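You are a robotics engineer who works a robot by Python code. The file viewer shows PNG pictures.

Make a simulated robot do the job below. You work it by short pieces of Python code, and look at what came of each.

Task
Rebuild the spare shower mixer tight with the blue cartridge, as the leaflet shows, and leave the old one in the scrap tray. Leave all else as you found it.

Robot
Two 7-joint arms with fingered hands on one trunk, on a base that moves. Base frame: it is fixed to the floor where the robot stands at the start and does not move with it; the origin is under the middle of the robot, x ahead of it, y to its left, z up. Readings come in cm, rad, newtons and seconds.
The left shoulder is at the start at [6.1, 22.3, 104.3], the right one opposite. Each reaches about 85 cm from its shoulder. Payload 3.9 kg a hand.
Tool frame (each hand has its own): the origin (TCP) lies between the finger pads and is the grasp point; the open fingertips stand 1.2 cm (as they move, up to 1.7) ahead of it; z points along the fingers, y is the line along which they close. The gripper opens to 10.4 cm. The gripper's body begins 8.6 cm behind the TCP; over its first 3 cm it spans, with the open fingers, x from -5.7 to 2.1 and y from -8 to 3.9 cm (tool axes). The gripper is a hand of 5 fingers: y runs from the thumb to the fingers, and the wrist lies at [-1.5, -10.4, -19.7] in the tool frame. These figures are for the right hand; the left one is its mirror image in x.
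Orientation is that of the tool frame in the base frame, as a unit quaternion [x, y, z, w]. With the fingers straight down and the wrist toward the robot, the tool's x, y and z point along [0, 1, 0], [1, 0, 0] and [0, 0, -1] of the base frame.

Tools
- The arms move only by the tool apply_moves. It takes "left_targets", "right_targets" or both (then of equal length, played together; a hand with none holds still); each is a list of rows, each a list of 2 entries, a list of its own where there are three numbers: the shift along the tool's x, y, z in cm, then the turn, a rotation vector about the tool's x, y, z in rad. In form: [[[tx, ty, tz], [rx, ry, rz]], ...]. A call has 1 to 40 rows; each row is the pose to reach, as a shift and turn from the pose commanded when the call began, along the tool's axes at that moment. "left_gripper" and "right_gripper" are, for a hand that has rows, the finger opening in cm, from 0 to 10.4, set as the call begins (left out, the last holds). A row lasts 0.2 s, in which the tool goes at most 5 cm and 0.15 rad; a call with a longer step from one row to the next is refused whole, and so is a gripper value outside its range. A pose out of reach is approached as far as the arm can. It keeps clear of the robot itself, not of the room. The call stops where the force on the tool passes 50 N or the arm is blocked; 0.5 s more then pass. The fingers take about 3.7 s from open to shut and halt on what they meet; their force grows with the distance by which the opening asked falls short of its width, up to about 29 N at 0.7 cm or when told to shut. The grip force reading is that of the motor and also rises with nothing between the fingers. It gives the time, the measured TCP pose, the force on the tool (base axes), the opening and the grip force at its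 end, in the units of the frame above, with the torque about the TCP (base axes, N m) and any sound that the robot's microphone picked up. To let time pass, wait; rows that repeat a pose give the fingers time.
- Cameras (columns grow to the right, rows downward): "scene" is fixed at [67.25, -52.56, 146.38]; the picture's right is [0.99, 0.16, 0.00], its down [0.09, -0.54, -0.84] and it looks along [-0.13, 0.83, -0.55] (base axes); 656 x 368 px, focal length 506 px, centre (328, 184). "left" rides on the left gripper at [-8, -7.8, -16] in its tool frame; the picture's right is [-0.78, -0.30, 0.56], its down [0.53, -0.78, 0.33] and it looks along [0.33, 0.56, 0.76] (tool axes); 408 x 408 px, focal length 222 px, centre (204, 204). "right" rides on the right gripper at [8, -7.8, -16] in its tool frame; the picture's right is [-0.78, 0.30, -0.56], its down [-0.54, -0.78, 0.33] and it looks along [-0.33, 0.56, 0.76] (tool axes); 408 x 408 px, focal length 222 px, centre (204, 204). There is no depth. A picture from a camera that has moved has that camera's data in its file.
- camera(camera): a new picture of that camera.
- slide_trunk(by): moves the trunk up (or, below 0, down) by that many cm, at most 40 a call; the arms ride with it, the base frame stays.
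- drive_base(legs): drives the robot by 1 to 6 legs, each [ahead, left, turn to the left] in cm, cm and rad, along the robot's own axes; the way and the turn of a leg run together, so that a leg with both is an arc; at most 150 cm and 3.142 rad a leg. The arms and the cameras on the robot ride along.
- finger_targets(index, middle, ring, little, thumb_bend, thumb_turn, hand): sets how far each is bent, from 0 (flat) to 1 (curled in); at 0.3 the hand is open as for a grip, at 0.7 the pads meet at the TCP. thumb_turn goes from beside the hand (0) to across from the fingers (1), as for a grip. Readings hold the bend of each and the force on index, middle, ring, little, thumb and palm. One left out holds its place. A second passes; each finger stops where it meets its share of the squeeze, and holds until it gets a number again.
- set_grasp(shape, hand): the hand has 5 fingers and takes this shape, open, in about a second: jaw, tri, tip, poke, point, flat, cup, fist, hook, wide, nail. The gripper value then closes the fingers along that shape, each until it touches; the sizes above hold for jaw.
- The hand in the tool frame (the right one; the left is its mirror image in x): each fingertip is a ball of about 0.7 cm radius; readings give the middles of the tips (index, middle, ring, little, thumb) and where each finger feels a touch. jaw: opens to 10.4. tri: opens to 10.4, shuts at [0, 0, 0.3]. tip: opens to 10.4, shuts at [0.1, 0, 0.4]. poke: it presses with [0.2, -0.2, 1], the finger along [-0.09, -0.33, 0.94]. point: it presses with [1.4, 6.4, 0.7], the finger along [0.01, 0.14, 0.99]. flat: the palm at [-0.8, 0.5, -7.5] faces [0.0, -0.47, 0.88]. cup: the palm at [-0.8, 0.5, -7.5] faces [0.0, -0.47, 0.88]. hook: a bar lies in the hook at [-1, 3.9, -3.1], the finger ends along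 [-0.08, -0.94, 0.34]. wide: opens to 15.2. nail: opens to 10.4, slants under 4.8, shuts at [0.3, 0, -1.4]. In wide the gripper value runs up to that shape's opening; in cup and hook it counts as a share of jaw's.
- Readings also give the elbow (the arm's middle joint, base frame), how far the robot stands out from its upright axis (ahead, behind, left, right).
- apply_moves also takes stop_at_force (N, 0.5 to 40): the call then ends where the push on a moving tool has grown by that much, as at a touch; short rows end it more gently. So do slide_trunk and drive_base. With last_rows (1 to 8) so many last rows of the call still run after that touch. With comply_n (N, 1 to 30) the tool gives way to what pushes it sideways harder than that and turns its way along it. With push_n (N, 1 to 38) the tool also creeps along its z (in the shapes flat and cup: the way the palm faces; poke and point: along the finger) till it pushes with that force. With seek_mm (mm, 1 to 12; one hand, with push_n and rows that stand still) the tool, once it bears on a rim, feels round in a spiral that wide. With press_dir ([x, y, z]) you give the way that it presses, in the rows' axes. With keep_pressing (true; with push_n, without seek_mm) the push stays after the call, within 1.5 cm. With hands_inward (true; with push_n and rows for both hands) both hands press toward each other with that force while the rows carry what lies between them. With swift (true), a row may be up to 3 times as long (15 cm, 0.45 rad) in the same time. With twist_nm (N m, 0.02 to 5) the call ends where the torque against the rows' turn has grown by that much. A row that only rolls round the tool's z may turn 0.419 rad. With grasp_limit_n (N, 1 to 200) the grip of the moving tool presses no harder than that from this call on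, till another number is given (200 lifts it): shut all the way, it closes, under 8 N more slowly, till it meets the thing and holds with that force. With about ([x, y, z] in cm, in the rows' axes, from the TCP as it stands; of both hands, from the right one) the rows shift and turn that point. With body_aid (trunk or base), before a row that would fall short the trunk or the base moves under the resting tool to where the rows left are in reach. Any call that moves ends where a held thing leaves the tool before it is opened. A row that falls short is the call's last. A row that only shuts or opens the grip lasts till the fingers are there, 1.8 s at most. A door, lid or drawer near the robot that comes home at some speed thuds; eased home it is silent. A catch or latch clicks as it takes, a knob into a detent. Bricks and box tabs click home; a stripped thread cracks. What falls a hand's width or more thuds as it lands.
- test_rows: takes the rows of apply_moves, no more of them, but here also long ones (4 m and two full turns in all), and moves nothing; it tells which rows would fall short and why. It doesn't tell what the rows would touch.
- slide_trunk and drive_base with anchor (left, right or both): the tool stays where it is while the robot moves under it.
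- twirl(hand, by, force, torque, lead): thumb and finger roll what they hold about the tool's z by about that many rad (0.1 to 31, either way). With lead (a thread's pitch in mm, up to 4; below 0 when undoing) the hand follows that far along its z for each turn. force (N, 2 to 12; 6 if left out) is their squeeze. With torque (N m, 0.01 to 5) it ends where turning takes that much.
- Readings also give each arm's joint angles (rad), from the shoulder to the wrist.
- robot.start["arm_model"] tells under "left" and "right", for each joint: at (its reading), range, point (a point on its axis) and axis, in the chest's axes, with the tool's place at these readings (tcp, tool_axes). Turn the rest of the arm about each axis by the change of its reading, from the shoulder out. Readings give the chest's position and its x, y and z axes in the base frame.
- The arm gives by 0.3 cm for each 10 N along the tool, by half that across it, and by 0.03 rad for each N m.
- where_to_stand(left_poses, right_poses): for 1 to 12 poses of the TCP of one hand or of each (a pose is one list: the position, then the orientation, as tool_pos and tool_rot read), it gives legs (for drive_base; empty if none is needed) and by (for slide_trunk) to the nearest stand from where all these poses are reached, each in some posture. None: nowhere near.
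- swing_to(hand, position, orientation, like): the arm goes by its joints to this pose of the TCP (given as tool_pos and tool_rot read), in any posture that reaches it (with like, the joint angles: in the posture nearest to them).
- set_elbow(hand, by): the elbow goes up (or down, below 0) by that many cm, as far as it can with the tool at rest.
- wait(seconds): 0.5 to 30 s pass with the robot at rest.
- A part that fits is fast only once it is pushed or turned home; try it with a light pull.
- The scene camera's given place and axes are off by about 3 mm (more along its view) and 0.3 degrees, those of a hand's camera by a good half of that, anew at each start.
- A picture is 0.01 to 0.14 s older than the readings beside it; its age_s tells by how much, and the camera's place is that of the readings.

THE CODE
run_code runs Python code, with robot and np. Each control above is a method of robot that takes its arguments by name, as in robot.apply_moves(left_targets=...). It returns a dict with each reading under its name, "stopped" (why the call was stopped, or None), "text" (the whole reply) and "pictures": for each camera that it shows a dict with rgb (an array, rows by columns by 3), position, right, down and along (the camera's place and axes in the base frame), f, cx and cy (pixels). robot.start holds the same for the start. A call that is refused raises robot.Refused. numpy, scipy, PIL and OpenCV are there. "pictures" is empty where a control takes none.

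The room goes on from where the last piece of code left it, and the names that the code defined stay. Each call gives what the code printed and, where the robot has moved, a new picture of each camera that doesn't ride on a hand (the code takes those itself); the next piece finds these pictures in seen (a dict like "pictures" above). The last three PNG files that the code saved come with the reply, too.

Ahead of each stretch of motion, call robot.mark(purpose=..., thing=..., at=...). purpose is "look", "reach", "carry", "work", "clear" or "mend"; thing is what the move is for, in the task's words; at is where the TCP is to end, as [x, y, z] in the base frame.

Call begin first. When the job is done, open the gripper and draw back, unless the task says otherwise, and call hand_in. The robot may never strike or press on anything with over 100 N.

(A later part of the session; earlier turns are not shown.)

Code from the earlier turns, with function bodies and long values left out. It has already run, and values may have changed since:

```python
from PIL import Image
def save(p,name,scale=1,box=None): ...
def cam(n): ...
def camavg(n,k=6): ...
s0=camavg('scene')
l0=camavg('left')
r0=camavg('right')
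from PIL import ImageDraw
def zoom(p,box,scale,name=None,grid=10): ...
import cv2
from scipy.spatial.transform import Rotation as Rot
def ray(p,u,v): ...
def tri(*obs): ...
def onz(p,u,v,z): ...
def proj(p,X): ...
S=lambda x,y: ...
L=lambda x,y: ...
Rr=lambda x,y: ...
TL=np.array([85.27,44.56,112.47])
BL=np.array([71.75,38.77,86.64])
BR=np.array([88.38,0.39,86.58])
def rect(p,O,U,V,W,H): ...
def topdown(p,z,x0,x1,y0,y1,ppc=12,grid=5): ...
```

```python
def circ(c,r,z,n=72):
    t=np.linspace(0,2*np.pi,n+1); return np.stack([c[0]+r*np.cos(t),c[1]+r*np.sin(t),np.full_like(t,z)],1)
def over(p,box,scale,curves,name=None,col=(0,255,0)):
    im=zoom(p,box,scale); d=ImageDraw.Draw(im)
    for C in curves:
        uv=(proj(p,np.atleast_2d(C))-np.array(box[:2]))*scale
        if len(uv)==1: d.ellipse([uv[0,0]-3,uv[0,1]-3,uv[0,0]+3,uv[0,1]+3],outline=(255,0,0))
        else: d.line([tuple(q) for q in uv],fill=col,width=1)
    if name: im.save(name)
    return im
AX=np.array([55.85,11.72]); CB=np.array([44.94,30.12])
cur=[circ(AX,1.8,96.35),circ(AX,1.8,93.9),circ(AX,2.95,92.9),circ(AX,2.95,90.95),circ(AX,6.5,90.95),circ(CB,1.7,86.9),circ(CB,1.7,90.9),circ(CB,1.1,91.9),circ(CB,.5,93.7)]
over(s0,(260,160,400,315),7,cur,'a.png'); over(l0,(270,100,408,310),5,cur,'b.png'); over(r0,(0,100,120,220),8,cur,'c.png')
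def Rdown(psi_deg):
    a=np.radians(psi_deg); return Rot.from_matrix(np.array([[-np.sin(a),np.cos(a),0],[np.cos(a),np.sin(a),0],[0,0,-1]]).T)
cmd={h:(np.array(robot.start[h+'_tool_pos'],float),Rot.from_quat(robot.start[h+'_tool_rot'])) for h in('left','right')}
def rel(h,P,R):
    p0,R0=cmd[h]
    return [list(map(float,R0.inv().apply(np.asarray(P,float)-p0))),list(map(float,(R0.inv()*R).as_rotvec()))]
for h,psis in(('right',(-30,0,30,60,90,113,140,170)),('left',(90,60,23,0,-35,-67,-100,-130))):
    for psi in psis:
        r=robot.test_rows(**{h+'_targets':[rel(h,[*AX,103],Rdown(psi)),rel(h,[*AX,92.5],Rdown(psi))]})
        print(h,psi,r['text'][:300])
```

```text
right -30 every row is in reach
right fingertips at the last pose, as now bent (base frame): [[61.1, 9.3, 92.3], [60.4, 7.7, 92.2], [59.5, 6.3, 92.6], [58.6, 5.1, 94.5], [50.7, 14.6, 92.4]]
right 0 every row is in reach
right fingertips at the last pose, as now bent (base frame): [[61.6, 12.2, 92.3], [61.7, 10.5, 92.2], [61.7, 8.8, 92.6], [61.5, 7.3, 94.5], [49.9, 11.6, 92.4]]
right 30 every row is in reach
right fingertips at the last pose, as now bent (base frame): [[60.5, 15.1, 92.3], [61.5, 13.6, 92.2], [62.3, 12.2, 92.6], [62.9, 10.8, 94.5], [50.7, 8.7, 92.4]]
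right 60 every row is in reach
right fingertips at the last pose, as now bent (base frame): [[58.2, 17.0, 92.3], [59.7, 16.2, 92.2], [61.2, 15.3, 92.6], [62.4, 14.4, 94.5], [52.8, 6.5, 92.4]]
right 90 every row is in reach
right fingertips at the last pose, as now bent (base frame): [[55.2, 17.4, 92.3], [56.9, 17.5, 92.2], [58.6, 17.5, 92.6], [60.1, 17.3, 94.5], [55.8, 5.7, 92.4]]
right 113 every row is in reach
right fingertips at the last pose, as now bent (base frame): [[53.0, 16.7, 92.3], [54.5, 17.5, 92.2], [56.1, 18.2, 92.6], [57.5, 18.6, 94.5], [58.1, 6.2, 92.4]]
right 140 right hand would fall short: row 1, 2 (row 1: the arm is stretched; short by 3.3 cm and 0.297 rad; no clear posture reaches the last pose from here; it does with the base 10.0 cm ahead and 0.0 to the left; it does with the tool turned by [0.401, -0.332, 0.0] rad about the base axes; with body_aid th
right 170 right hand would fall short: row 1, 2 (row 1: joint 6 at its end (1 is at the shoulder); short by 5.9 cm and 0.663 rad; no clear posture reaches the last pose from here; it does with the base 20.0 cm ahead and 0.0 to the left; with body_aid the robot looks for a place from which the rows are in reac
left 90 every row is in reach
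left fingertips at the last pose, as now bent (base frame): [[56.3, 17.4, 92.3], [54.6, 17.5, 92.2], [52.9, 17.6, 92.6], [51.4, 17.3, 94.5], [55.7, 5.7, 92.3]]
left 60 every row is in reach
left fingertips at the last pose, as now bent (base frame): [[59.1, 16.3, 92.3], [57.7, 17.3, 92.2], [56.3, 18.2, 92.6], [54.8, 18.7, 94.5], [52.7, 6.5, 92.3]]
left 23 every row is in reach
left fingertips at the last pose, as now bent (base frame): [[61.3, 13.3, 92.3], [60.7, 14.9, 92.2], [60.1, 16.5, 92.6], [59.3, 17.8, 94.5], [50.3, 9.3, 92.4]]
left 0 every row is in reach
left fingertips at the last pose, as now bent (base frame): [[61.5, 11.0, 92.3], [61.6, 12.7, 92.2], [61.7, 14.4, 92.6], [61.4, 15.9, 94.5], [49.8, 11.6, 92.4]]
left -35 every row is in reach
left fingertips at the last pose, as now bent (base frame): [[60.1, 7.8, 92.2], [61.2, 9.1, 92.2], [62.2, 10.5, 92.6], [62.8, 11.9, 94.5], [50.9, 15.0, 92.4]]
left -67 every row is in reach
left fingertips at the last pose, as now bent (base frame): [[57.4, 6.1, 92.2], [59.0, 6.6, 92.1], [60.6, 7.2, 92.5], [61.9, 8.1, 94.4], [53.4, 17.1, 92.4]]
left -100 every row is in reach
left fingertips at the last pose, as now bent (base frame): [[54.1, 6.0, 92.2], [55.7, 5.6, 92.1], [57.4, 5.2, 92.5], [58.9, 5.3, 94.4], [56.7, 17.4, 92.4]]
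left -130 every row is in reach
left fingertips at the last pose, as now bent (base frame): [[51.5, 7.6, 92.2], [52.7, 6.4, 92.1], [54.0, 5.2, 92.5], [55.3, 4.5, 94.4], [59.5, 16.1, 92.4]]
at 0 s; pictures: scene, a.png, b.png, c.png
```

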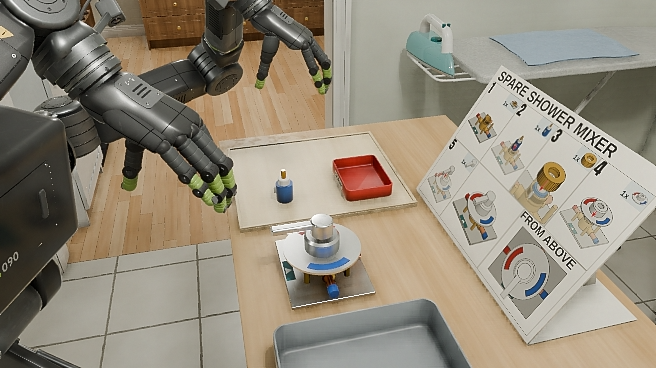

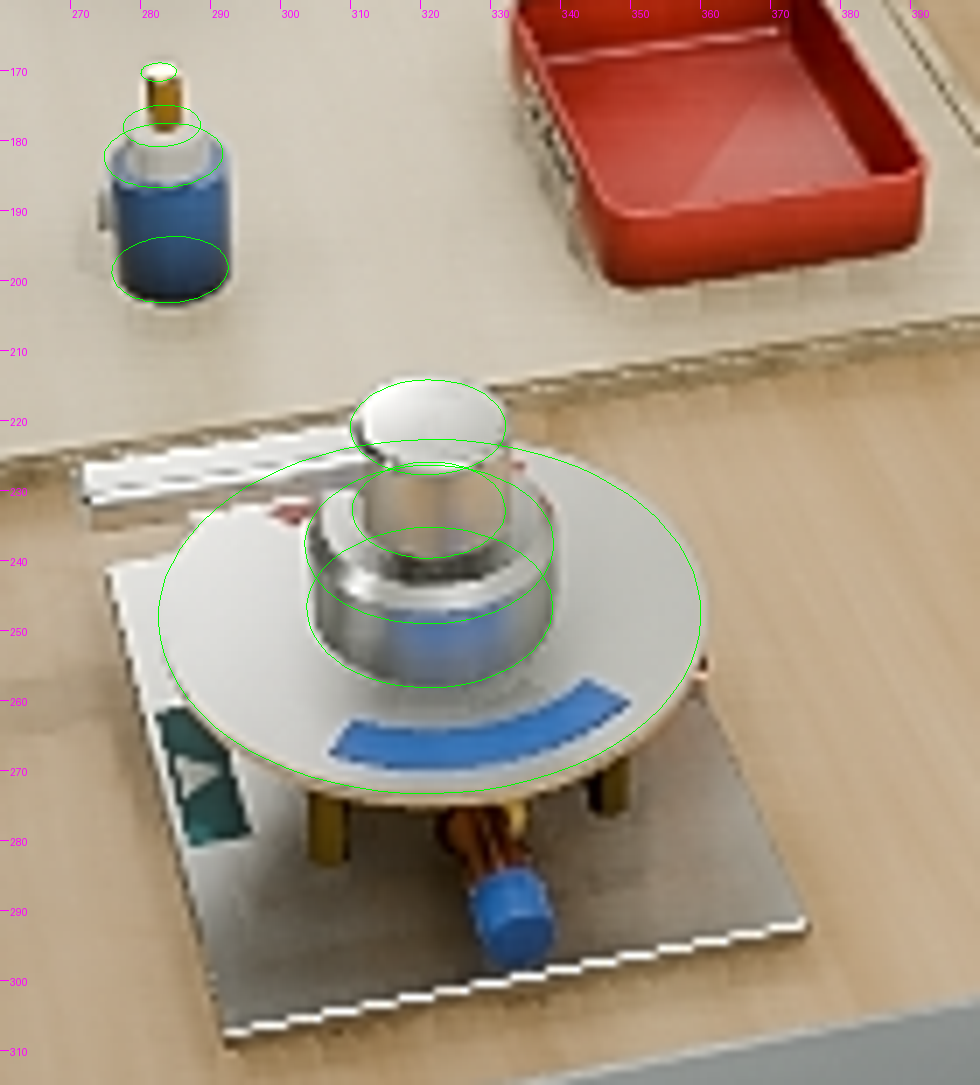

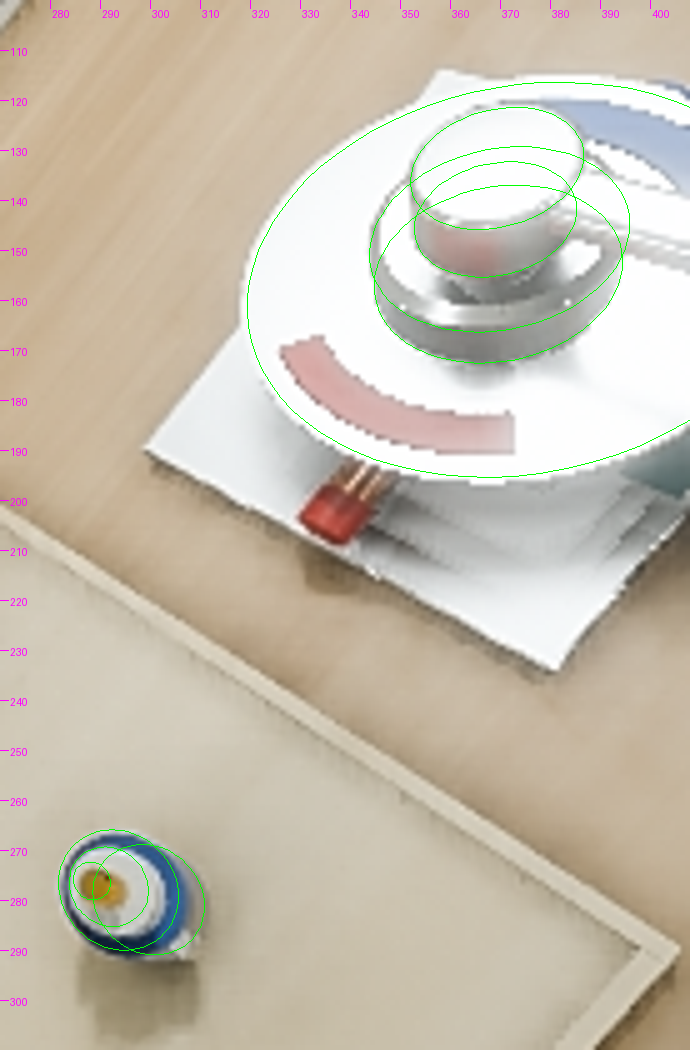

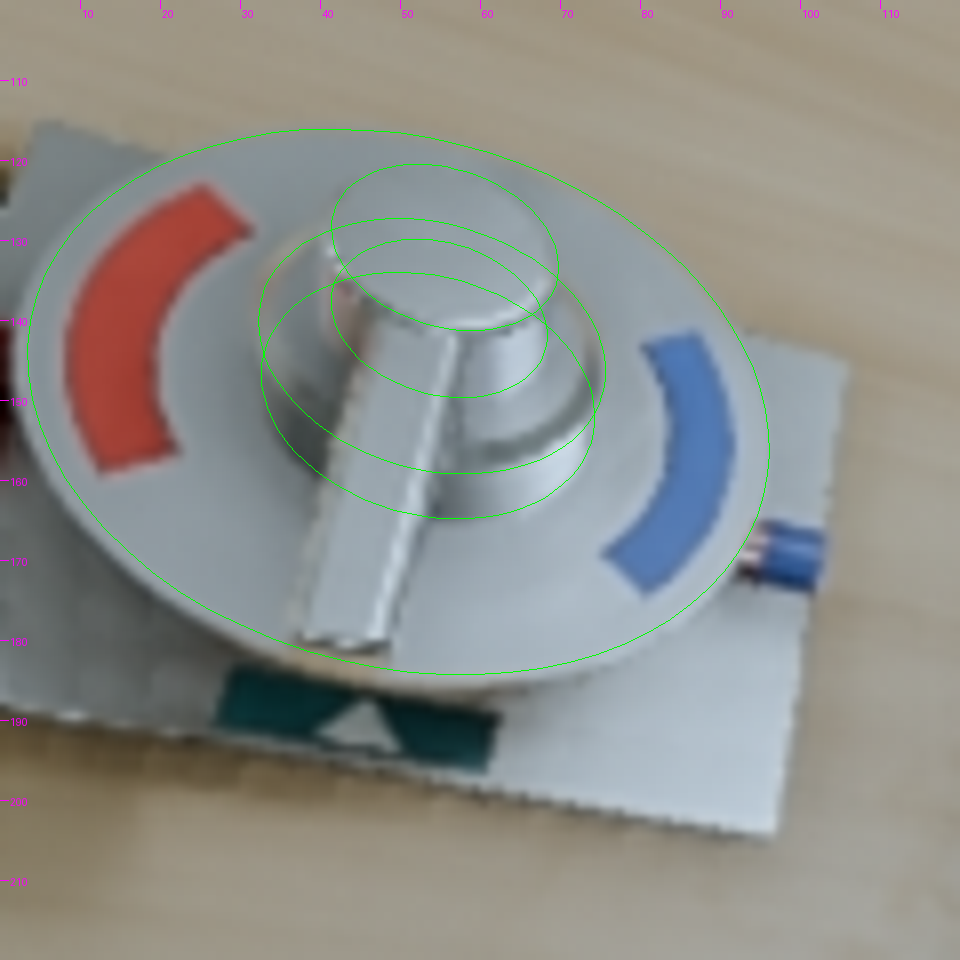

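```python
from scipy.spatial.transform import Slerp
last=robot.start
def show(r,h):
    print('t',r['t'],'stopped:',r['stopped'])
    for k in('tool_pos','wrist_force','torque','width','grip_force','finger forces','fingertips','joint angles'):
        print(' ',k,np.array(r[h+'_'+k]).tolist())
    R=Rot.from_quat(r[h+'_tool_rot']).as_matrix()
    print('  psi %.1f'%np.degrees(np.arctan2(R[1,1],R[0,1])),'z',R[:,2].round(3),'cmd',cmd[h][0].round(2))
def blend(pts,rad):
    pts=[np.asarray(p,float) for p in pts]; out=[pts[0]]
    for i in range(1,len(pts)-1):
        a,b,c=pts[i-1:i+2]; la=np.linalg.norm(b-a); lc=np.linalg.norm(c-b)
        rr=rad[i-1] if hasattr(rad,'__len__') else rad
        ra=min(rr,la*(1 if i==1 else .5)); rc=min(rr,lc*(1 if i==len(pts)-2 else .5))
        A=b+(a-b)/la*ra; C=b+(c-b)/lc*rc
        for t in np.linspace(0,1,16): out.append((1-t)**2*A+2*t*(1-t)*b+t*t*C)
    out.append(pts[-1]); return np.array(out)
def plan(h,pts,R1=None,v=3.5,w=0.13,rad=4,turn=(0,1),n=None):
    p0,R0=cmd[h]; R1=R0 if R1 is None else R1
    P=blend([p0]+list(pts),rad); s=np.r_[0,np.cumsum(np.linalg.norm(np.diff(P,axis=0),axis=1))]+np.arange(len(P))*1e-9
    rv=(R0.inv()*R1).as_rotvec() if isinstance(R1,Rot) else np.array([0,0,float(R1)])
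    def prof(n,a=0.25):
        t=np.arange(n+1)/n; k=1/(1-a)
        return np.where(t<a,k*t*t/(2*a),np.where(t>1-a,1-k*(1-t)**2/(2*a),k*(t-a/2)))
    def fr(u): return np.clip((u-turn[0])/(turn[1]-turn[0]),0,1)
    if n is None:
        for n in range(1,41):
            u=prof(n)
            if np.diff(u).max()*s[-1]<=v and np.diff(fr(u)).max()*np.linalg.norm(rv)<=w: break
    u=prof(n)[1:]
    return [(np.array([np.interp(x*s[-1],s,P[:,k]) for k in range(3)]),R0*Rot.from_rotvec(rv*fr(x))) for x in u]
def meas(r,h): return np.array(r[h+'_tool_pos'],float),Rot.from_quat(r[h+'_tool_rot'])
def run(h,poses,grip=None,quiet=False,**kw):
    global last
    a={h+'_targets':[rel(h,*q) for q in poses]}
    if grip is not None: a[h+'_gripper']=grip
    r=robot.apply_moves(**a,**kw); last=r
    cmd[h]=poses[-1] if not(r['stopped'] or 'push_n' in kw or 'comply_n' in kw) else meas(r,h)
    if not quiet: show(r,h)
    return r
def test(h,poses):
    print(len(poses),'rows:',robot.test_rows(**{h+'_targets':[rel(h,*q) for q in poses]})['text'][:400])
AX=np.array([55.9,11.72])
Rh=Rdown(95); PH=np.r_[AX,0]+Rh.apply([0.25,0,0])
pl=plan('right',[PH+[0,0,107],PH+[0,0,100.5]],Rh,rad=7,turn=(0,.92)); test('right',pl)
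robot.mark(purpose='reach',thing='lever handle of the shower mixer',at=list(PH+[0,0,95.8]))
r=robot.set_grasp(shape='tri',hand='right')
r=run('right',pl,grip=6.0); print(r['text'])
r1=camavg('right'); s1=camavg('scene')
cur=[circ(AX,1.8,96.35),circ(AX,1.8,93.9),circ(AX,2.9,93),circ(AX,2.9,90.95),circ(AX,6.6,90.95)]
over(r1,(60,130,300,370),4,cur,'a.png')
```

```text
19 rows: every row is in reach
right fingertips at the last pose, as now bent (base frame): [[54.5, 17.3, 100.3], [56.2, 17.6, 100.2], [57.8, 17.7, 100.6], [59.4, 17.7, 102.5], [56.1, 5.7, 100.4]]
t 5.9 stopped: None
  tool_pos [55.62, 11.61, 100.64]
  wrist_force [0.4, -0.7, -0.2]
  torque [-0.03, 0.02, -0.01]
  width 6.0
  grip_force 0.2
  finger forces [0.0, 0.0, 0.1, 0.1, 0.0, 0.0]
  fingertips [[0.83, 3.67, 0.4], [-0.91, 3.67, 0.41], [-2.51, -0.74, -5.59], [-3.65, -0.81, -6.24], [0.0, -3.77, 0.32]]
  joint angles [1.943, -0.009, -1.318, 0.862, 1.993, -1.4, -0.737]
  psi 95.0 z [ 0.004  0.002 -1.   ] cmd [ 55.65  11.7  100.5 ]
t: 5.9
left_tool_pos: [46.9, 31.63, 111.2]
left_tool_rot: [0.707, 0.707, -0.001, 0.001]
left_wrist_force: [-0.2, 0.3, -0.3]
left_torque: [0.02, 0.05, 0.01]
left_width: 10.36
left_grip_force: 0.0
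left_shape: jaw
left_bend: [0.3, 0.3, 0.3, 0.3, 0.3, 0.97]
left_finger forces: [0.0, 0.0, 0.0, 0.0, 0.1, 0.0]
left_fingertips: [[-0.54, 5.82, 0.28], [1.09, 5.92, 0.43], [2.89, 5.99, 0.05], [4.27, 5.7, -1.9], [0.01, -5.85, 0.21]]
left_joint angles: [1.827, 0.965, -0.696, 1.829, 1.344, -2.014, 0.674]
left_elbow: [25.75, 48.47, 107.29]
right_tool_pos: [55.62, 11.61, 100.64]
right_tool_rot: [-0.044, 0.999, 0.001, 0.002]
right_wrist_force: [0.4, -0.7, -0.2]
right_torque: [-0.03, 0.02, -0.01]
right_width: 6.0
right_grip_force: 0.2
right_shape: tri
right_bend: [0.47, 0.47, 0.95, 0.96, 0.47, 1.0]
right_finger forces: [0.0, 0.0, 0.1, 0.1, 0.0, 0.0]
right_fingertips: [[0.83, 3.67, 0.4], [-0.91, 3.67, 0.41], [-2.51, -0.74, -5.59], [-3.65, -0.81, -6.24], [0.0, -3.77, 0.32]]
right_joint angles: [1.943, -0.009, -1.318, 0.862, 1.993, -1.4, -0.737]
right_elbow: [38.03, -19.73, 111.18]
right joints allow a turn about the tool's z of: [2.269, -0.349]
trunk travel left (down, up): [-16.8, 22.3]
robot x, y, heading: [-0.26, -0.22, -0.001]
stands out: [63.3, 42.6, 56.7, 27.9]
chest position: [2.39, 0.21, 104.95]
chest axes: [[0.9838, -0.0003, -0.1791], [0.0, 1.0, -0.0018], [0.1791, 0.0017, 0.9838]]
at 6 s; pictures: scene, a.png
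```

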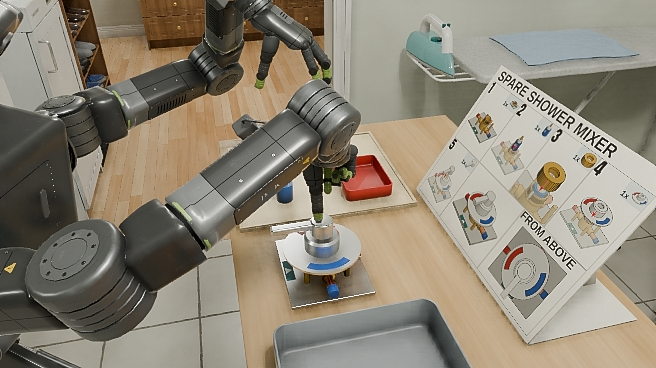

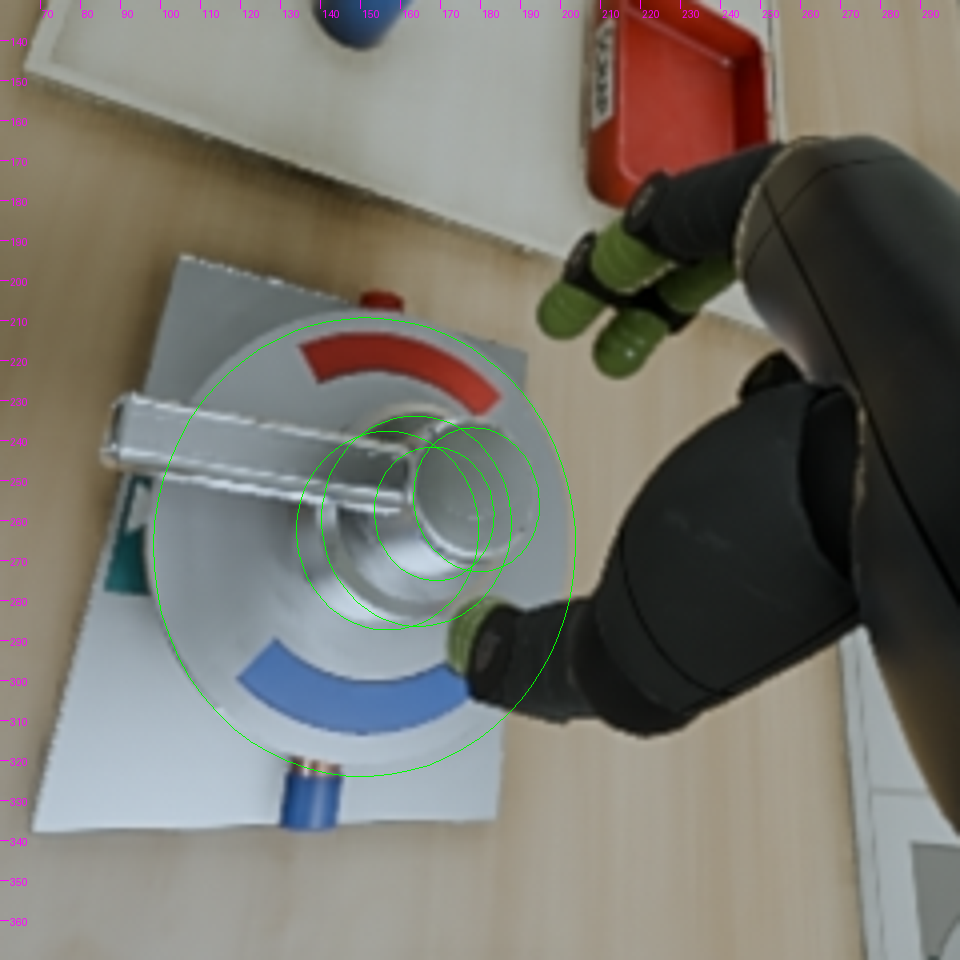

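```python
PH=np.array([55.87,11.87,95.35])
robot.mark(purpose='reach',thing='lever handle of the shower mixer',at=list(PH))
r=run('right',plan('right',[PH],v=1.8),grip=5.0)
r=run('right',[cmd['right']]*2,grip=0.0)
r2=camavg('right',3); over(r2,(40,130,300,370),4,cur,'a.png')
print(r['text'])
```

```text
t 7.3 stopped: None
  tool_pos [55.74, 11.71, 95.42]
  wrist_force [0.8, -0.1, 0.9]
  torque [0.02, 0.0, 0.01]
  width 4.93
  grip_force 0.1
  finger forces [0.0, 0.0, 0.0, 0.0, 0.0, 0.1]
  fingertips [[0.91, 3.15, 0.42], [-0.98, 3.23, 0.41], [-2.48, -0.71, -5.44], [-3.65, -0.81, -6.24], [-0.01, -3.26, 0.2]]
  joint angles [1.847, 0.021, -1.335, 0.942, 1.937, -1.328, -0.731]
  psi 95.0 z [ 0.002  0.    -1.   ] cmd [55.87 11.87 95.35]
t 9.1 stopped: None
  tool_pos [55.7, 11.72, 95.4]
  wrist_force [-1.2, 1.1, 0.1]
  torque [0.01, 0.01, -0.01]
  width 2.85
  grip_force 20.1
  finger forces [9.2, 9.9, 0.1, 0.0, 18.4, 0.0]
  fingertips [[0.86, 2.14, 0.4], [-0.91, 2.23, 0.41], [-2.52, -0.75, -6.21], [-3.6, -0.69, -6.85], [0.07, -2.21, 0.36]]
  joint angles [1.847, 0.019, -1.335, 0.941, 1.937, -1.328, -0.733]
  psi 95.2 z [ 0.002  0.002 -1.   ] cmd [55.87 11.87 95.35]
t: 9.1
left_tool_pos: [46.9, 31.65, 111.2]
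left_tool_rot: [0.707, 0.707, -0.001, 0.001]
left_wrist_force: [-0.2, 0.5, -0.1]
left_mean force: [0.02, -0.08, 0.01]
left_torque: [-0.01, 0.0, -0.02]
left_width: 10.36
left_grip_force: 0.1
left_shape: jaw
left_bend: [0.3, 0.3, 0.3, 0.3, 0.3, 0.97]
left_finger forces: [0.0, 0.0, 0.0, 0.0, 0.1, 0.1]
left_fingertips: [[-0.54, 5.82, 0.28], [1.09, 5.92, 0.43], [2.89, 5.99, 0.05], [4.27, 5.7, -1.9], [0.01, -5.85, 0.21]]
left_joint angles: [1.827, 0.965, -0.696, 1.829, 1.344, -2.014, 0.674]
left_elbow: [25.75, 48.47, 107.29]
right_tool_pos: [55.7, 11.72, 95.4]
right_tool_rot: [-0.045, 0.999, 0.001, 0.001]
right_wrist_force: [-1.2, 1.1, 0.1]
right_mean force: [-0.27, 0.39, 0.12]
right_torque: [0.01, 0.01, -0.01]
right_width: 2.85
right_grip_force: 20.1
right_shape: tri
right_bend: [0.59, 0.59, 0.99, 1.0, 0.58, 1.0]
right_finger forces: [9.2, 9.9, 0.1, 0.0, 18.4, 0.0]
right_fingertips: [[0.86, 2.14, 0.4], [-0.91, 2.23, 0.41], [-2.52, -0.75, -6.21], [-3.6, -0.69, -6.85], [0.07, -2.21, 0.36]]
right_touch: [[0.83, 1.65, 0.47], [-0.81, 1.82, 0.42], -, -, [0.03, -1.81, 0.24]]
right_joint angles: [1.847, 0.019, -1.335, 0.941, 1.937, -1.328, -0.733]
right_elbow: [38.56, -21.13, 107.6]
right joints allow a turn about the tool's z of: [2.269, -0.349]
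trunk travel left (down, up): [-16.8, 22.3]
robot x, y, heading: [-0.26, -0.22, -0.001]
stands out: [63.5, 42.6, 56.7, 28.3]
chest position: [2.39, 0.23, 104.95]
chest axes: [[0.9838, -0.0003, -0.1791], [0.0, 1.0, -0.002], [0.1791, 0.002, 0.9838]]
at 9 s; pictures: scene, a.png
```

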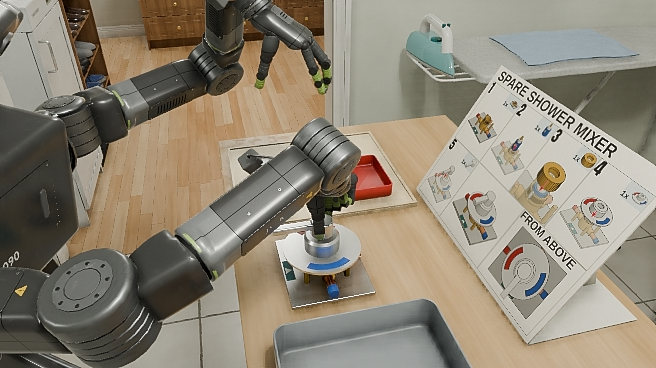

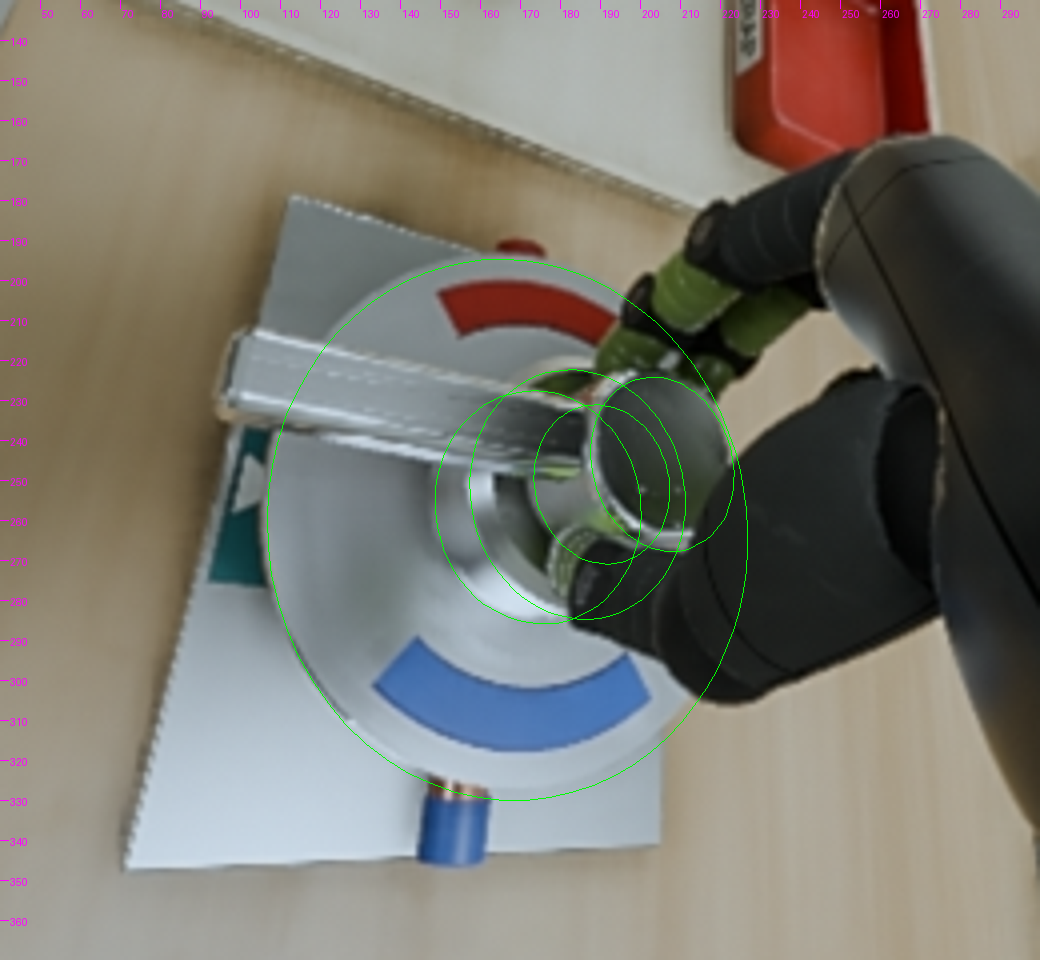

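```python
H_cmd=cmd['right']; H_meas=meas(last,'right'); H_pic=r2
robot.mark(purpose='work',thing='pull the lever handle off the mixer',at=list(PH+[0,0,4]))
r=run('right',plan('right',[PH+[0,0,1.0]],n=5),stop_at_force=22)
print([l for l in r['text'].split('\n') if not l.startswith('left')])
s2=camavg('scene',3); r3=camavg('right',3); over(r3,(40,130,300,370),4,cur,'a.png'); over(s2,(260,160,400,315),6,cur,'b.png')
```

```text
t 10.4 stopped: None
  tool_pos [55.84, 11.82, 96.43]
  wrist_force [-1.5, -1.3, -1.6]
  torque [0.01, 0.0, -0.04]
  width 2.56
  grip_force 20.2
  finger forces [9.4, 10.3, 0.0, 0.0, 19.1, 0.0]
  fingertips [[0.86, 2.14, 0.4], [-0.77, 2.17, 0.4], [-2.5, -0.49, -6.57], [-3.68, -0.54, -7.1], [0.07, -2.21, 0.36]]
  joint angles [1.862, 0.01, -1.325, 0.92, 1.941, -1.346, -0.735]
  psi 95.0 z [ 0.002  0.002 -1.   ] cmd [55.87 11.87 96.35]
['t: 10.4', 'right_tool_pos: [55.84, 11.82, 96.43]', 'right_tool_rot: [-0.044, 0.999, 0.001, 0.001]', 'right_wrist_force: [-1.5, -1.3, -1.6]', 'right_torque: [0.01, 0.0, -0.04]', 'right_width: 2.56', 'right_grip_force: 20.2', 'right_shape: tri', 'right_bend: [0.59, 0.59, 1.0, 1.0, 0.58, 1.0]', 'right_finger forces: [9.4, 10.3, 0.0, 0.0, 19.1, 0.0]', 'right_fingertips: [[0.86, 2.14, 0.4], [-0.77, 2.17, 0.4], [-2.5, -0.49, -6.57], [-3.68, -0.54, -7.1], [0.07, -2.21, 0.36]]', 'right_touch: [[0.8, 1.65, 0.38], [-0.76, 1.72, 0.48], -, -, [-0.09, -1.91, 0.33]]', 'right_joint angles: [1.862, 0.01, -1.325, 0.92, 1.941, -1.346, -0.735]', 'right_elbow: [38.53, -20.65, 108.58]', "right joints allow a turn about the tool's z of: [2.269, -0.349]", 'trunk travel left (down, up): [-16.8, 22.3]', 'robot x, y, heading: [-0.26, -0.22, -0.001]', 'stands out: [63.6, 42.5, 56.7, 28.0]', 'chest position: [2.41, 0.24, 104.95]', 'chest axes: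 [[0.9838, -0.0004, -0.1793], [0.0, 1.0, -0.0021], [0.1793, 0.002, 0.9838]]', 'heard: pop']
at 10 s; pictures: scene, a.png, b.png
```

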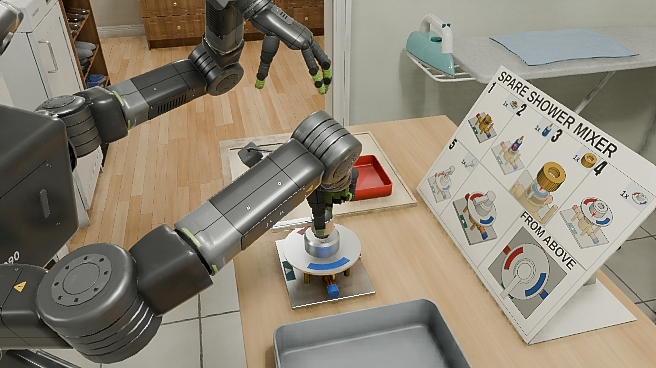

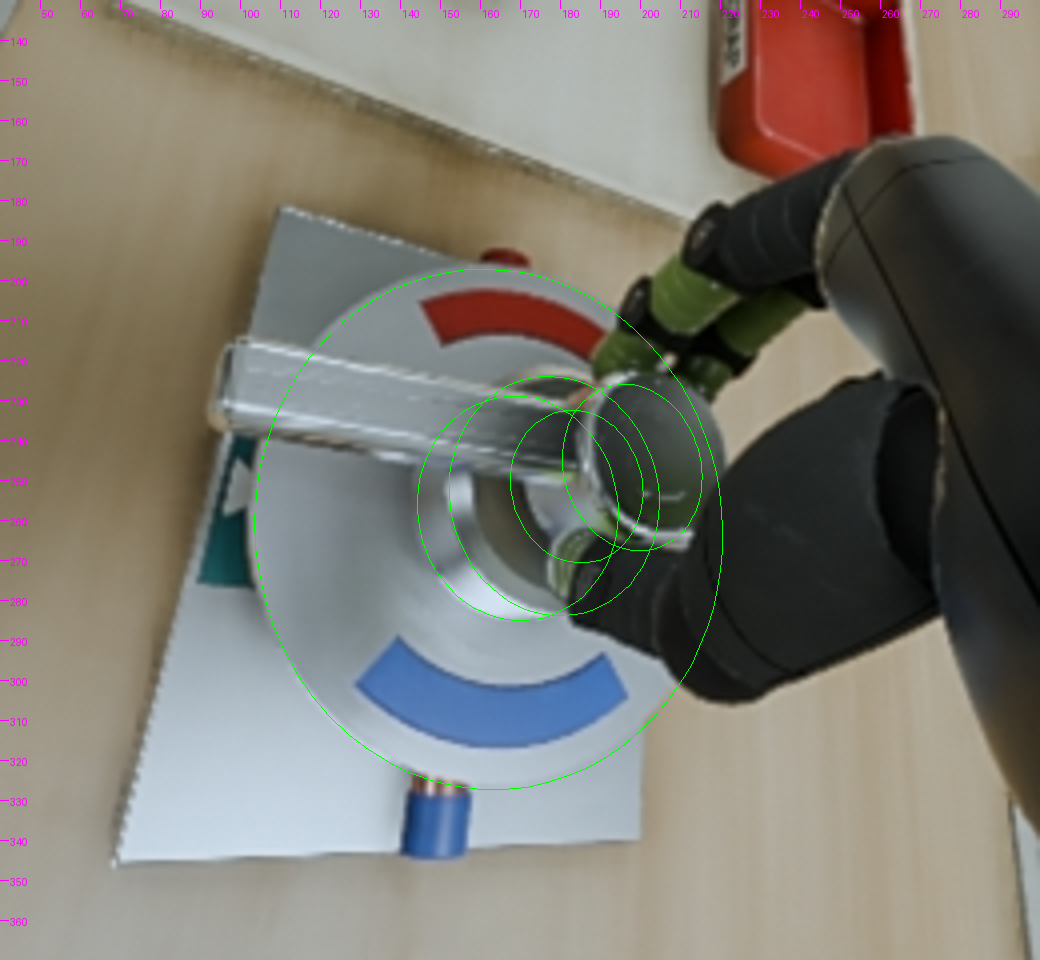

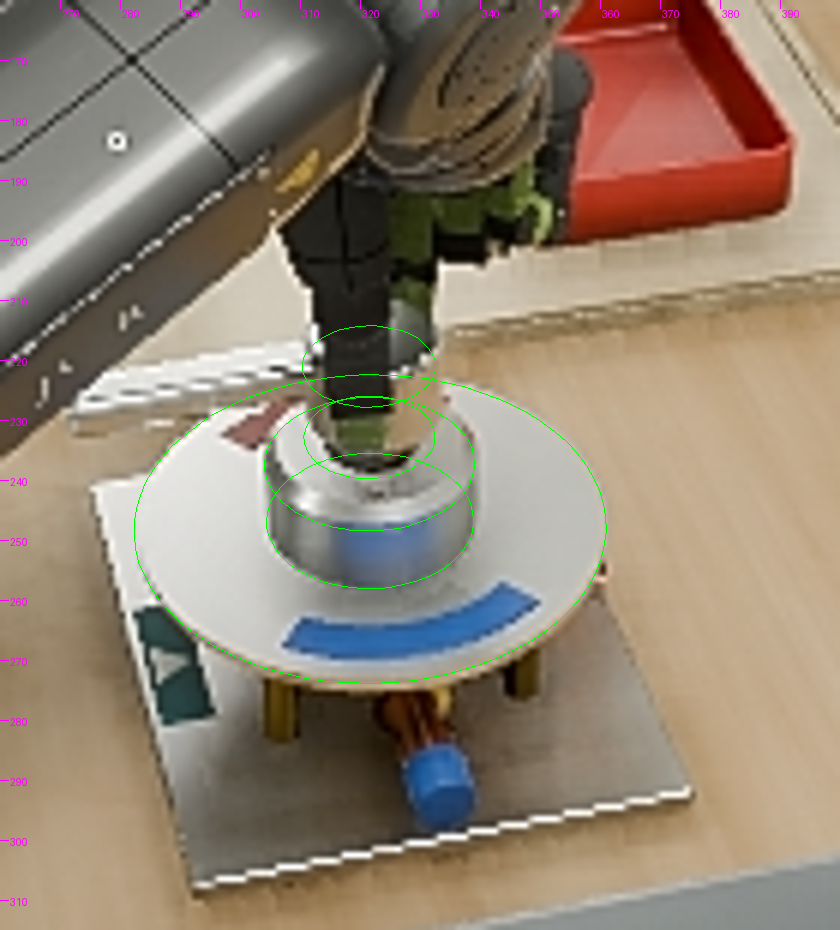

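```python
def run2(pl,pr,gl=None,gr=None,**kw):
    global last
    n=max(len(pl),len(pr)); pl=pl+[pl[-1]]*(n-len(pl)); pr=pr+[pr[-1]]*(n-len(pr))
    a={'left_targets':[rel('left',*q) for q in pl],'right_targets':[rel('right',*q) for q in pr]}
    if kw.pop('dry',False): print(n,'rows',robot.test_rows(**a)['text'][:600]); return
    if gl is not None: a['left_gripper']=gl
    if gr is not None: a['right_gripper']=gr
    r=robot.apply_moves(**a,**kw); last=r
    for h,p in(('left',pl),('right',pr)):
        cmd[h]=p[-1] if not r['stopped'] else meas(r,h); show(r,h)
    return r
_show=show
def show(r,h):
    _show(r,h)
    for l in r['text'].split('\n'):
        k=l.split(':')[0]
        if k in(h+'_mean force',h+'_touch') or not(k.startswith(('left_','right_','chest','stands','robot x','trunk travel')) or k=='t'): print('  *',l)
Rc=Rdown(-15)
PARK=np.array([47,-13,103.])
pr=plan('right',[PH+[0,0,7.5],PARK],Rdown(65),rad=4,turn=(.2,1))
pl=[cmd['left']]*4+plan('left',[[*AX,104],[*AX,98]],Rc,rad=5)
run2(pl,pr,dry=True)
robot.mark(purpose='reach',thing='cover of the mixer (left hand), while the right hand carries the lever handle aside',at=[*AX,92.4])
robot.set_grasp(shape='tri',hand='left')
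r=run2(pl,pr,gl=7.6)
l1=camavg('left',4); s1=camavg('scene',3); r4=camavg('right',3)
cur=[circ(AX,.5,95.3),circ(AX,2.9,93),circ(AX,2.9,90.95),circ(AX,6.6,90.95)]
over(l1,(120,130,360,370),4,cur,'a.png'); save(r4,'b.png',2); over(s1,(260,160,400,315),6,[],'c.png')
```

```text
15 rows every row is in reach
left fingertips at the last pose, as now bent (base frame): [[61.2, 9.5, 97.8], [61.7, 11.2, 97.7], [62.3, 12.8, 98.1], [62.4, 14.3, 100.0], [50.0, 13.1, 97.9]]
right fingertips at the last pose, as now bent (base frame): [[47.0, -10.8, 102.7], [48.6, -11.4, 102.7], [49.0, -14.5, 109.7], [50.0, -15.1, 110.2], [45.9, -15.1, 102.8]]
t 15.5 stopped: None
  tool_pos [55.74, 11.63, 97.83]
  wrist_force [-0.1, 0.4, 0.0]
  torque [0.01, 0.0, -0.01]
  width 7.58
  grip_force 0.0
  finger forces [0.0, 0.1, 0.0, 0.1, 0.1, 0.0]
  fingertips [[-0.8, 4.4, 0.38], [0.81, 4.52, 0.42], [2.5, -0.73, -5.61], [3.67, -0.75, -6.26], [-0.01, -4.58, 0.3]]
  joint angles [1.751, 0.644, -1.141, 1.798, 1.178, -1.56, 0.813]
  psi -14.8 z [-0.002 -0.001 -1.   ] cmd [55.9  11.72 98.  ]
  * left joints allow a turn about the tool's z of: [2.094, -2.443]
  * right joints allow a turn about the tool's z of: [3.491, -2.443]
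t 15.5 stopped: None
  tool_pos [46.84, -13.06, 102.97]
  wrist_force [-0.9, 0.3, -1.7]
  torque [-0.02, -0.01, 0.01]
  width 2.51
  grip_force 28.9
  finger forces [14.2, 14.7, 0.1, 0.0, 27.4, 0.0]
  fingertips [[0.81, 2.15, 0.43], [-0.9, 2.21, 0.39], [-2.5, -0.49, -6.57], [-3.68, -0.54, -7.1], [0.07, -2.21, 0.36]]
  joint angles [2.007, 0.864, -1.306, 1.822, 1.925, -1.328, -0.091]
  psi 65.0 z [-0.001 -0.004 -1.   ] cmd [ 47. -13. 103.]
  * right_touch: [[0.72, 1.7, 0.37], [-0.8, 1.83, 0.43], -, -, [-0.07, -1.8, 0.21]]
  * left joints allow a turn about the tool's z of: [2.094, -2.443]
  * right joints allow a turn about the tool's z of: [3.491, -2.443]
at 16 s; pictures: scene, a.png, b.png, c.png
```

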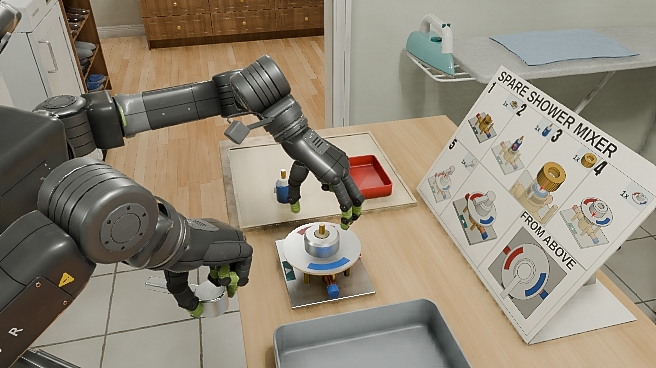

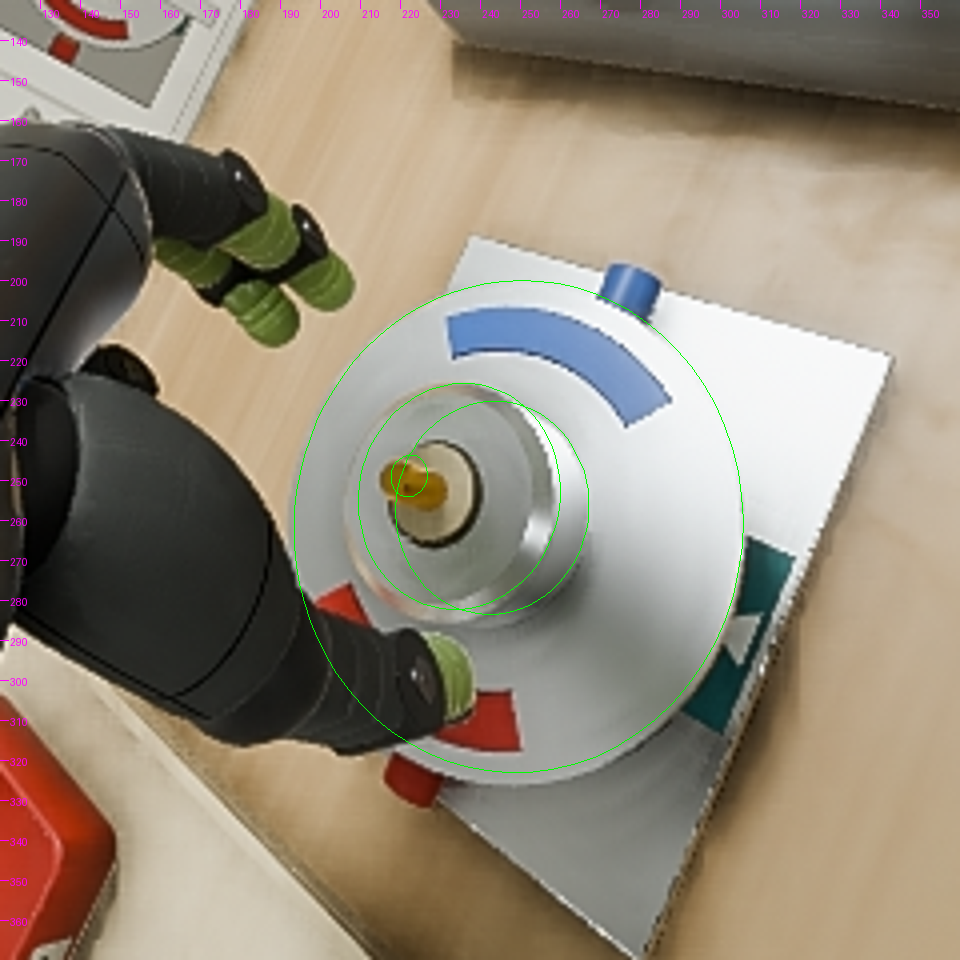

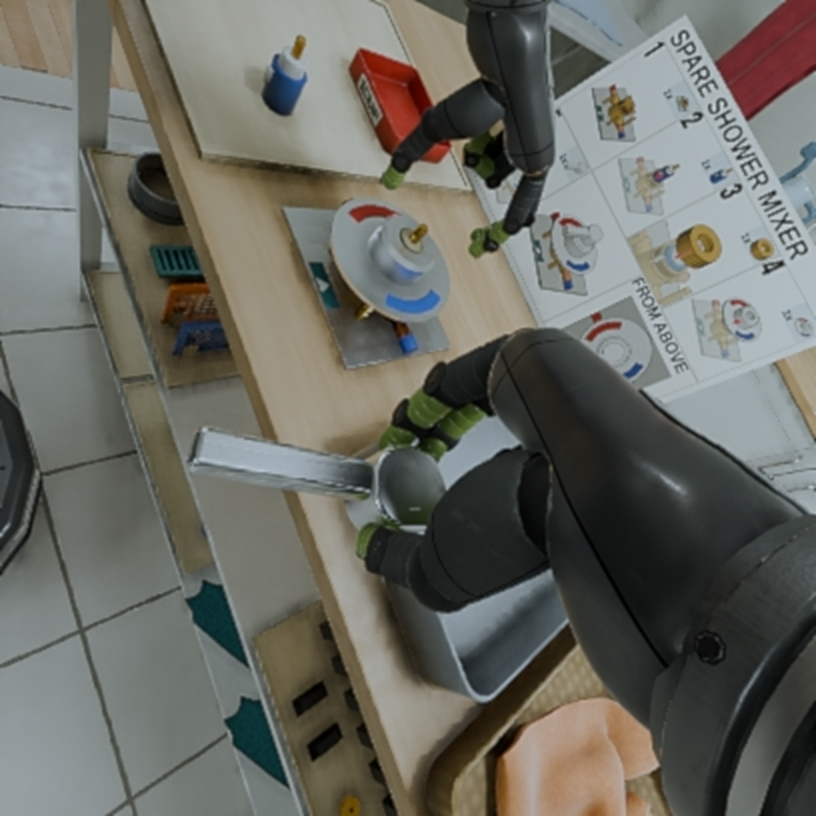

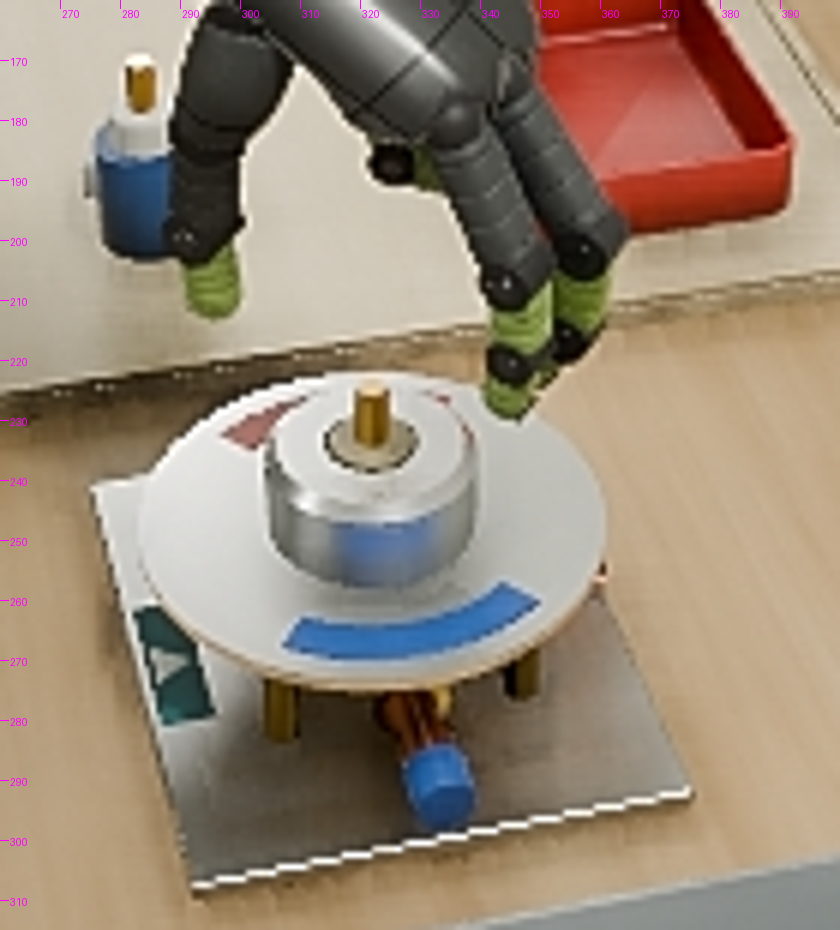

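```python
print('stem top',tri((l1,120+399/4,130+478/4),(s1,260+372/6,160+389/6),(r4,422/2,229/2)))
print('collar',tri((l1,120+434.5/4,130+493/4),(s1,260+371/6,160+441/6),(r4,411/2,238/2)))
print(onz(l1,120+434.5/4,130+493/4,93.4))
stem_old=(l1,s1,r4)
PC=np.array([55.98,11.88,92.5])
r=run('left',plan('left',[PC],v=1.8),grip=7.0,quiet=True)
r=run('left',[cmd['left']]*2,grip=0.0)
l2=camavg('left',3); over(l2,(110,120,360,370),4,cur,'a.png'); zoom(l1,(205,232,250,277),16,'b.png')
```

```text
stem top (array([55.94, 11.98, 95.22]), [0.13, 0.11, 0.18])
collar (array([55.86, 12.04, 93.52]), [0.12, 0.03, 0.14])
[56.03 12.02 93.4 ]
t 18.7 stopped: None
  tool_pos [55.82, 11.95, 92.39]
  wrist_force [-2.6, 0.9, -0.9]
  torque [0.03, 0.08, -0.07]
  width 4.52
  grip_force 29.3
  finger forces [13.7, 12.7, 0.0, 0.1, 29.2, 0.0]
  fingertips [[-0.84, 3.18, 0.37], [1.0, 3.21, 0.24], [2.46, -0.72, -6.21], [3.61, -0.84, -6.79], [0.03, -3.38, 0.4]]
  joint angles [1.642, 0.677, -1.176, 1.85, 1.091, -1.482, 0.834]
  psi -15.0 z [-0.004 -0.001 -1.   ] cmd [55.98 11.88 92.5 ]
  * left_mean force: [-0.87, 0.34, -0.04]
  * left_touch: [[-0.83, 2.79, 0.53], [0.78, 2.81, 0.22], -, -, [0.08, -2.97, 0.37]]
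  * left joints allow a turn about the tool's z of: [2.443, -2.793]
at 19 s; pictures: scene, a.png, b.png
```

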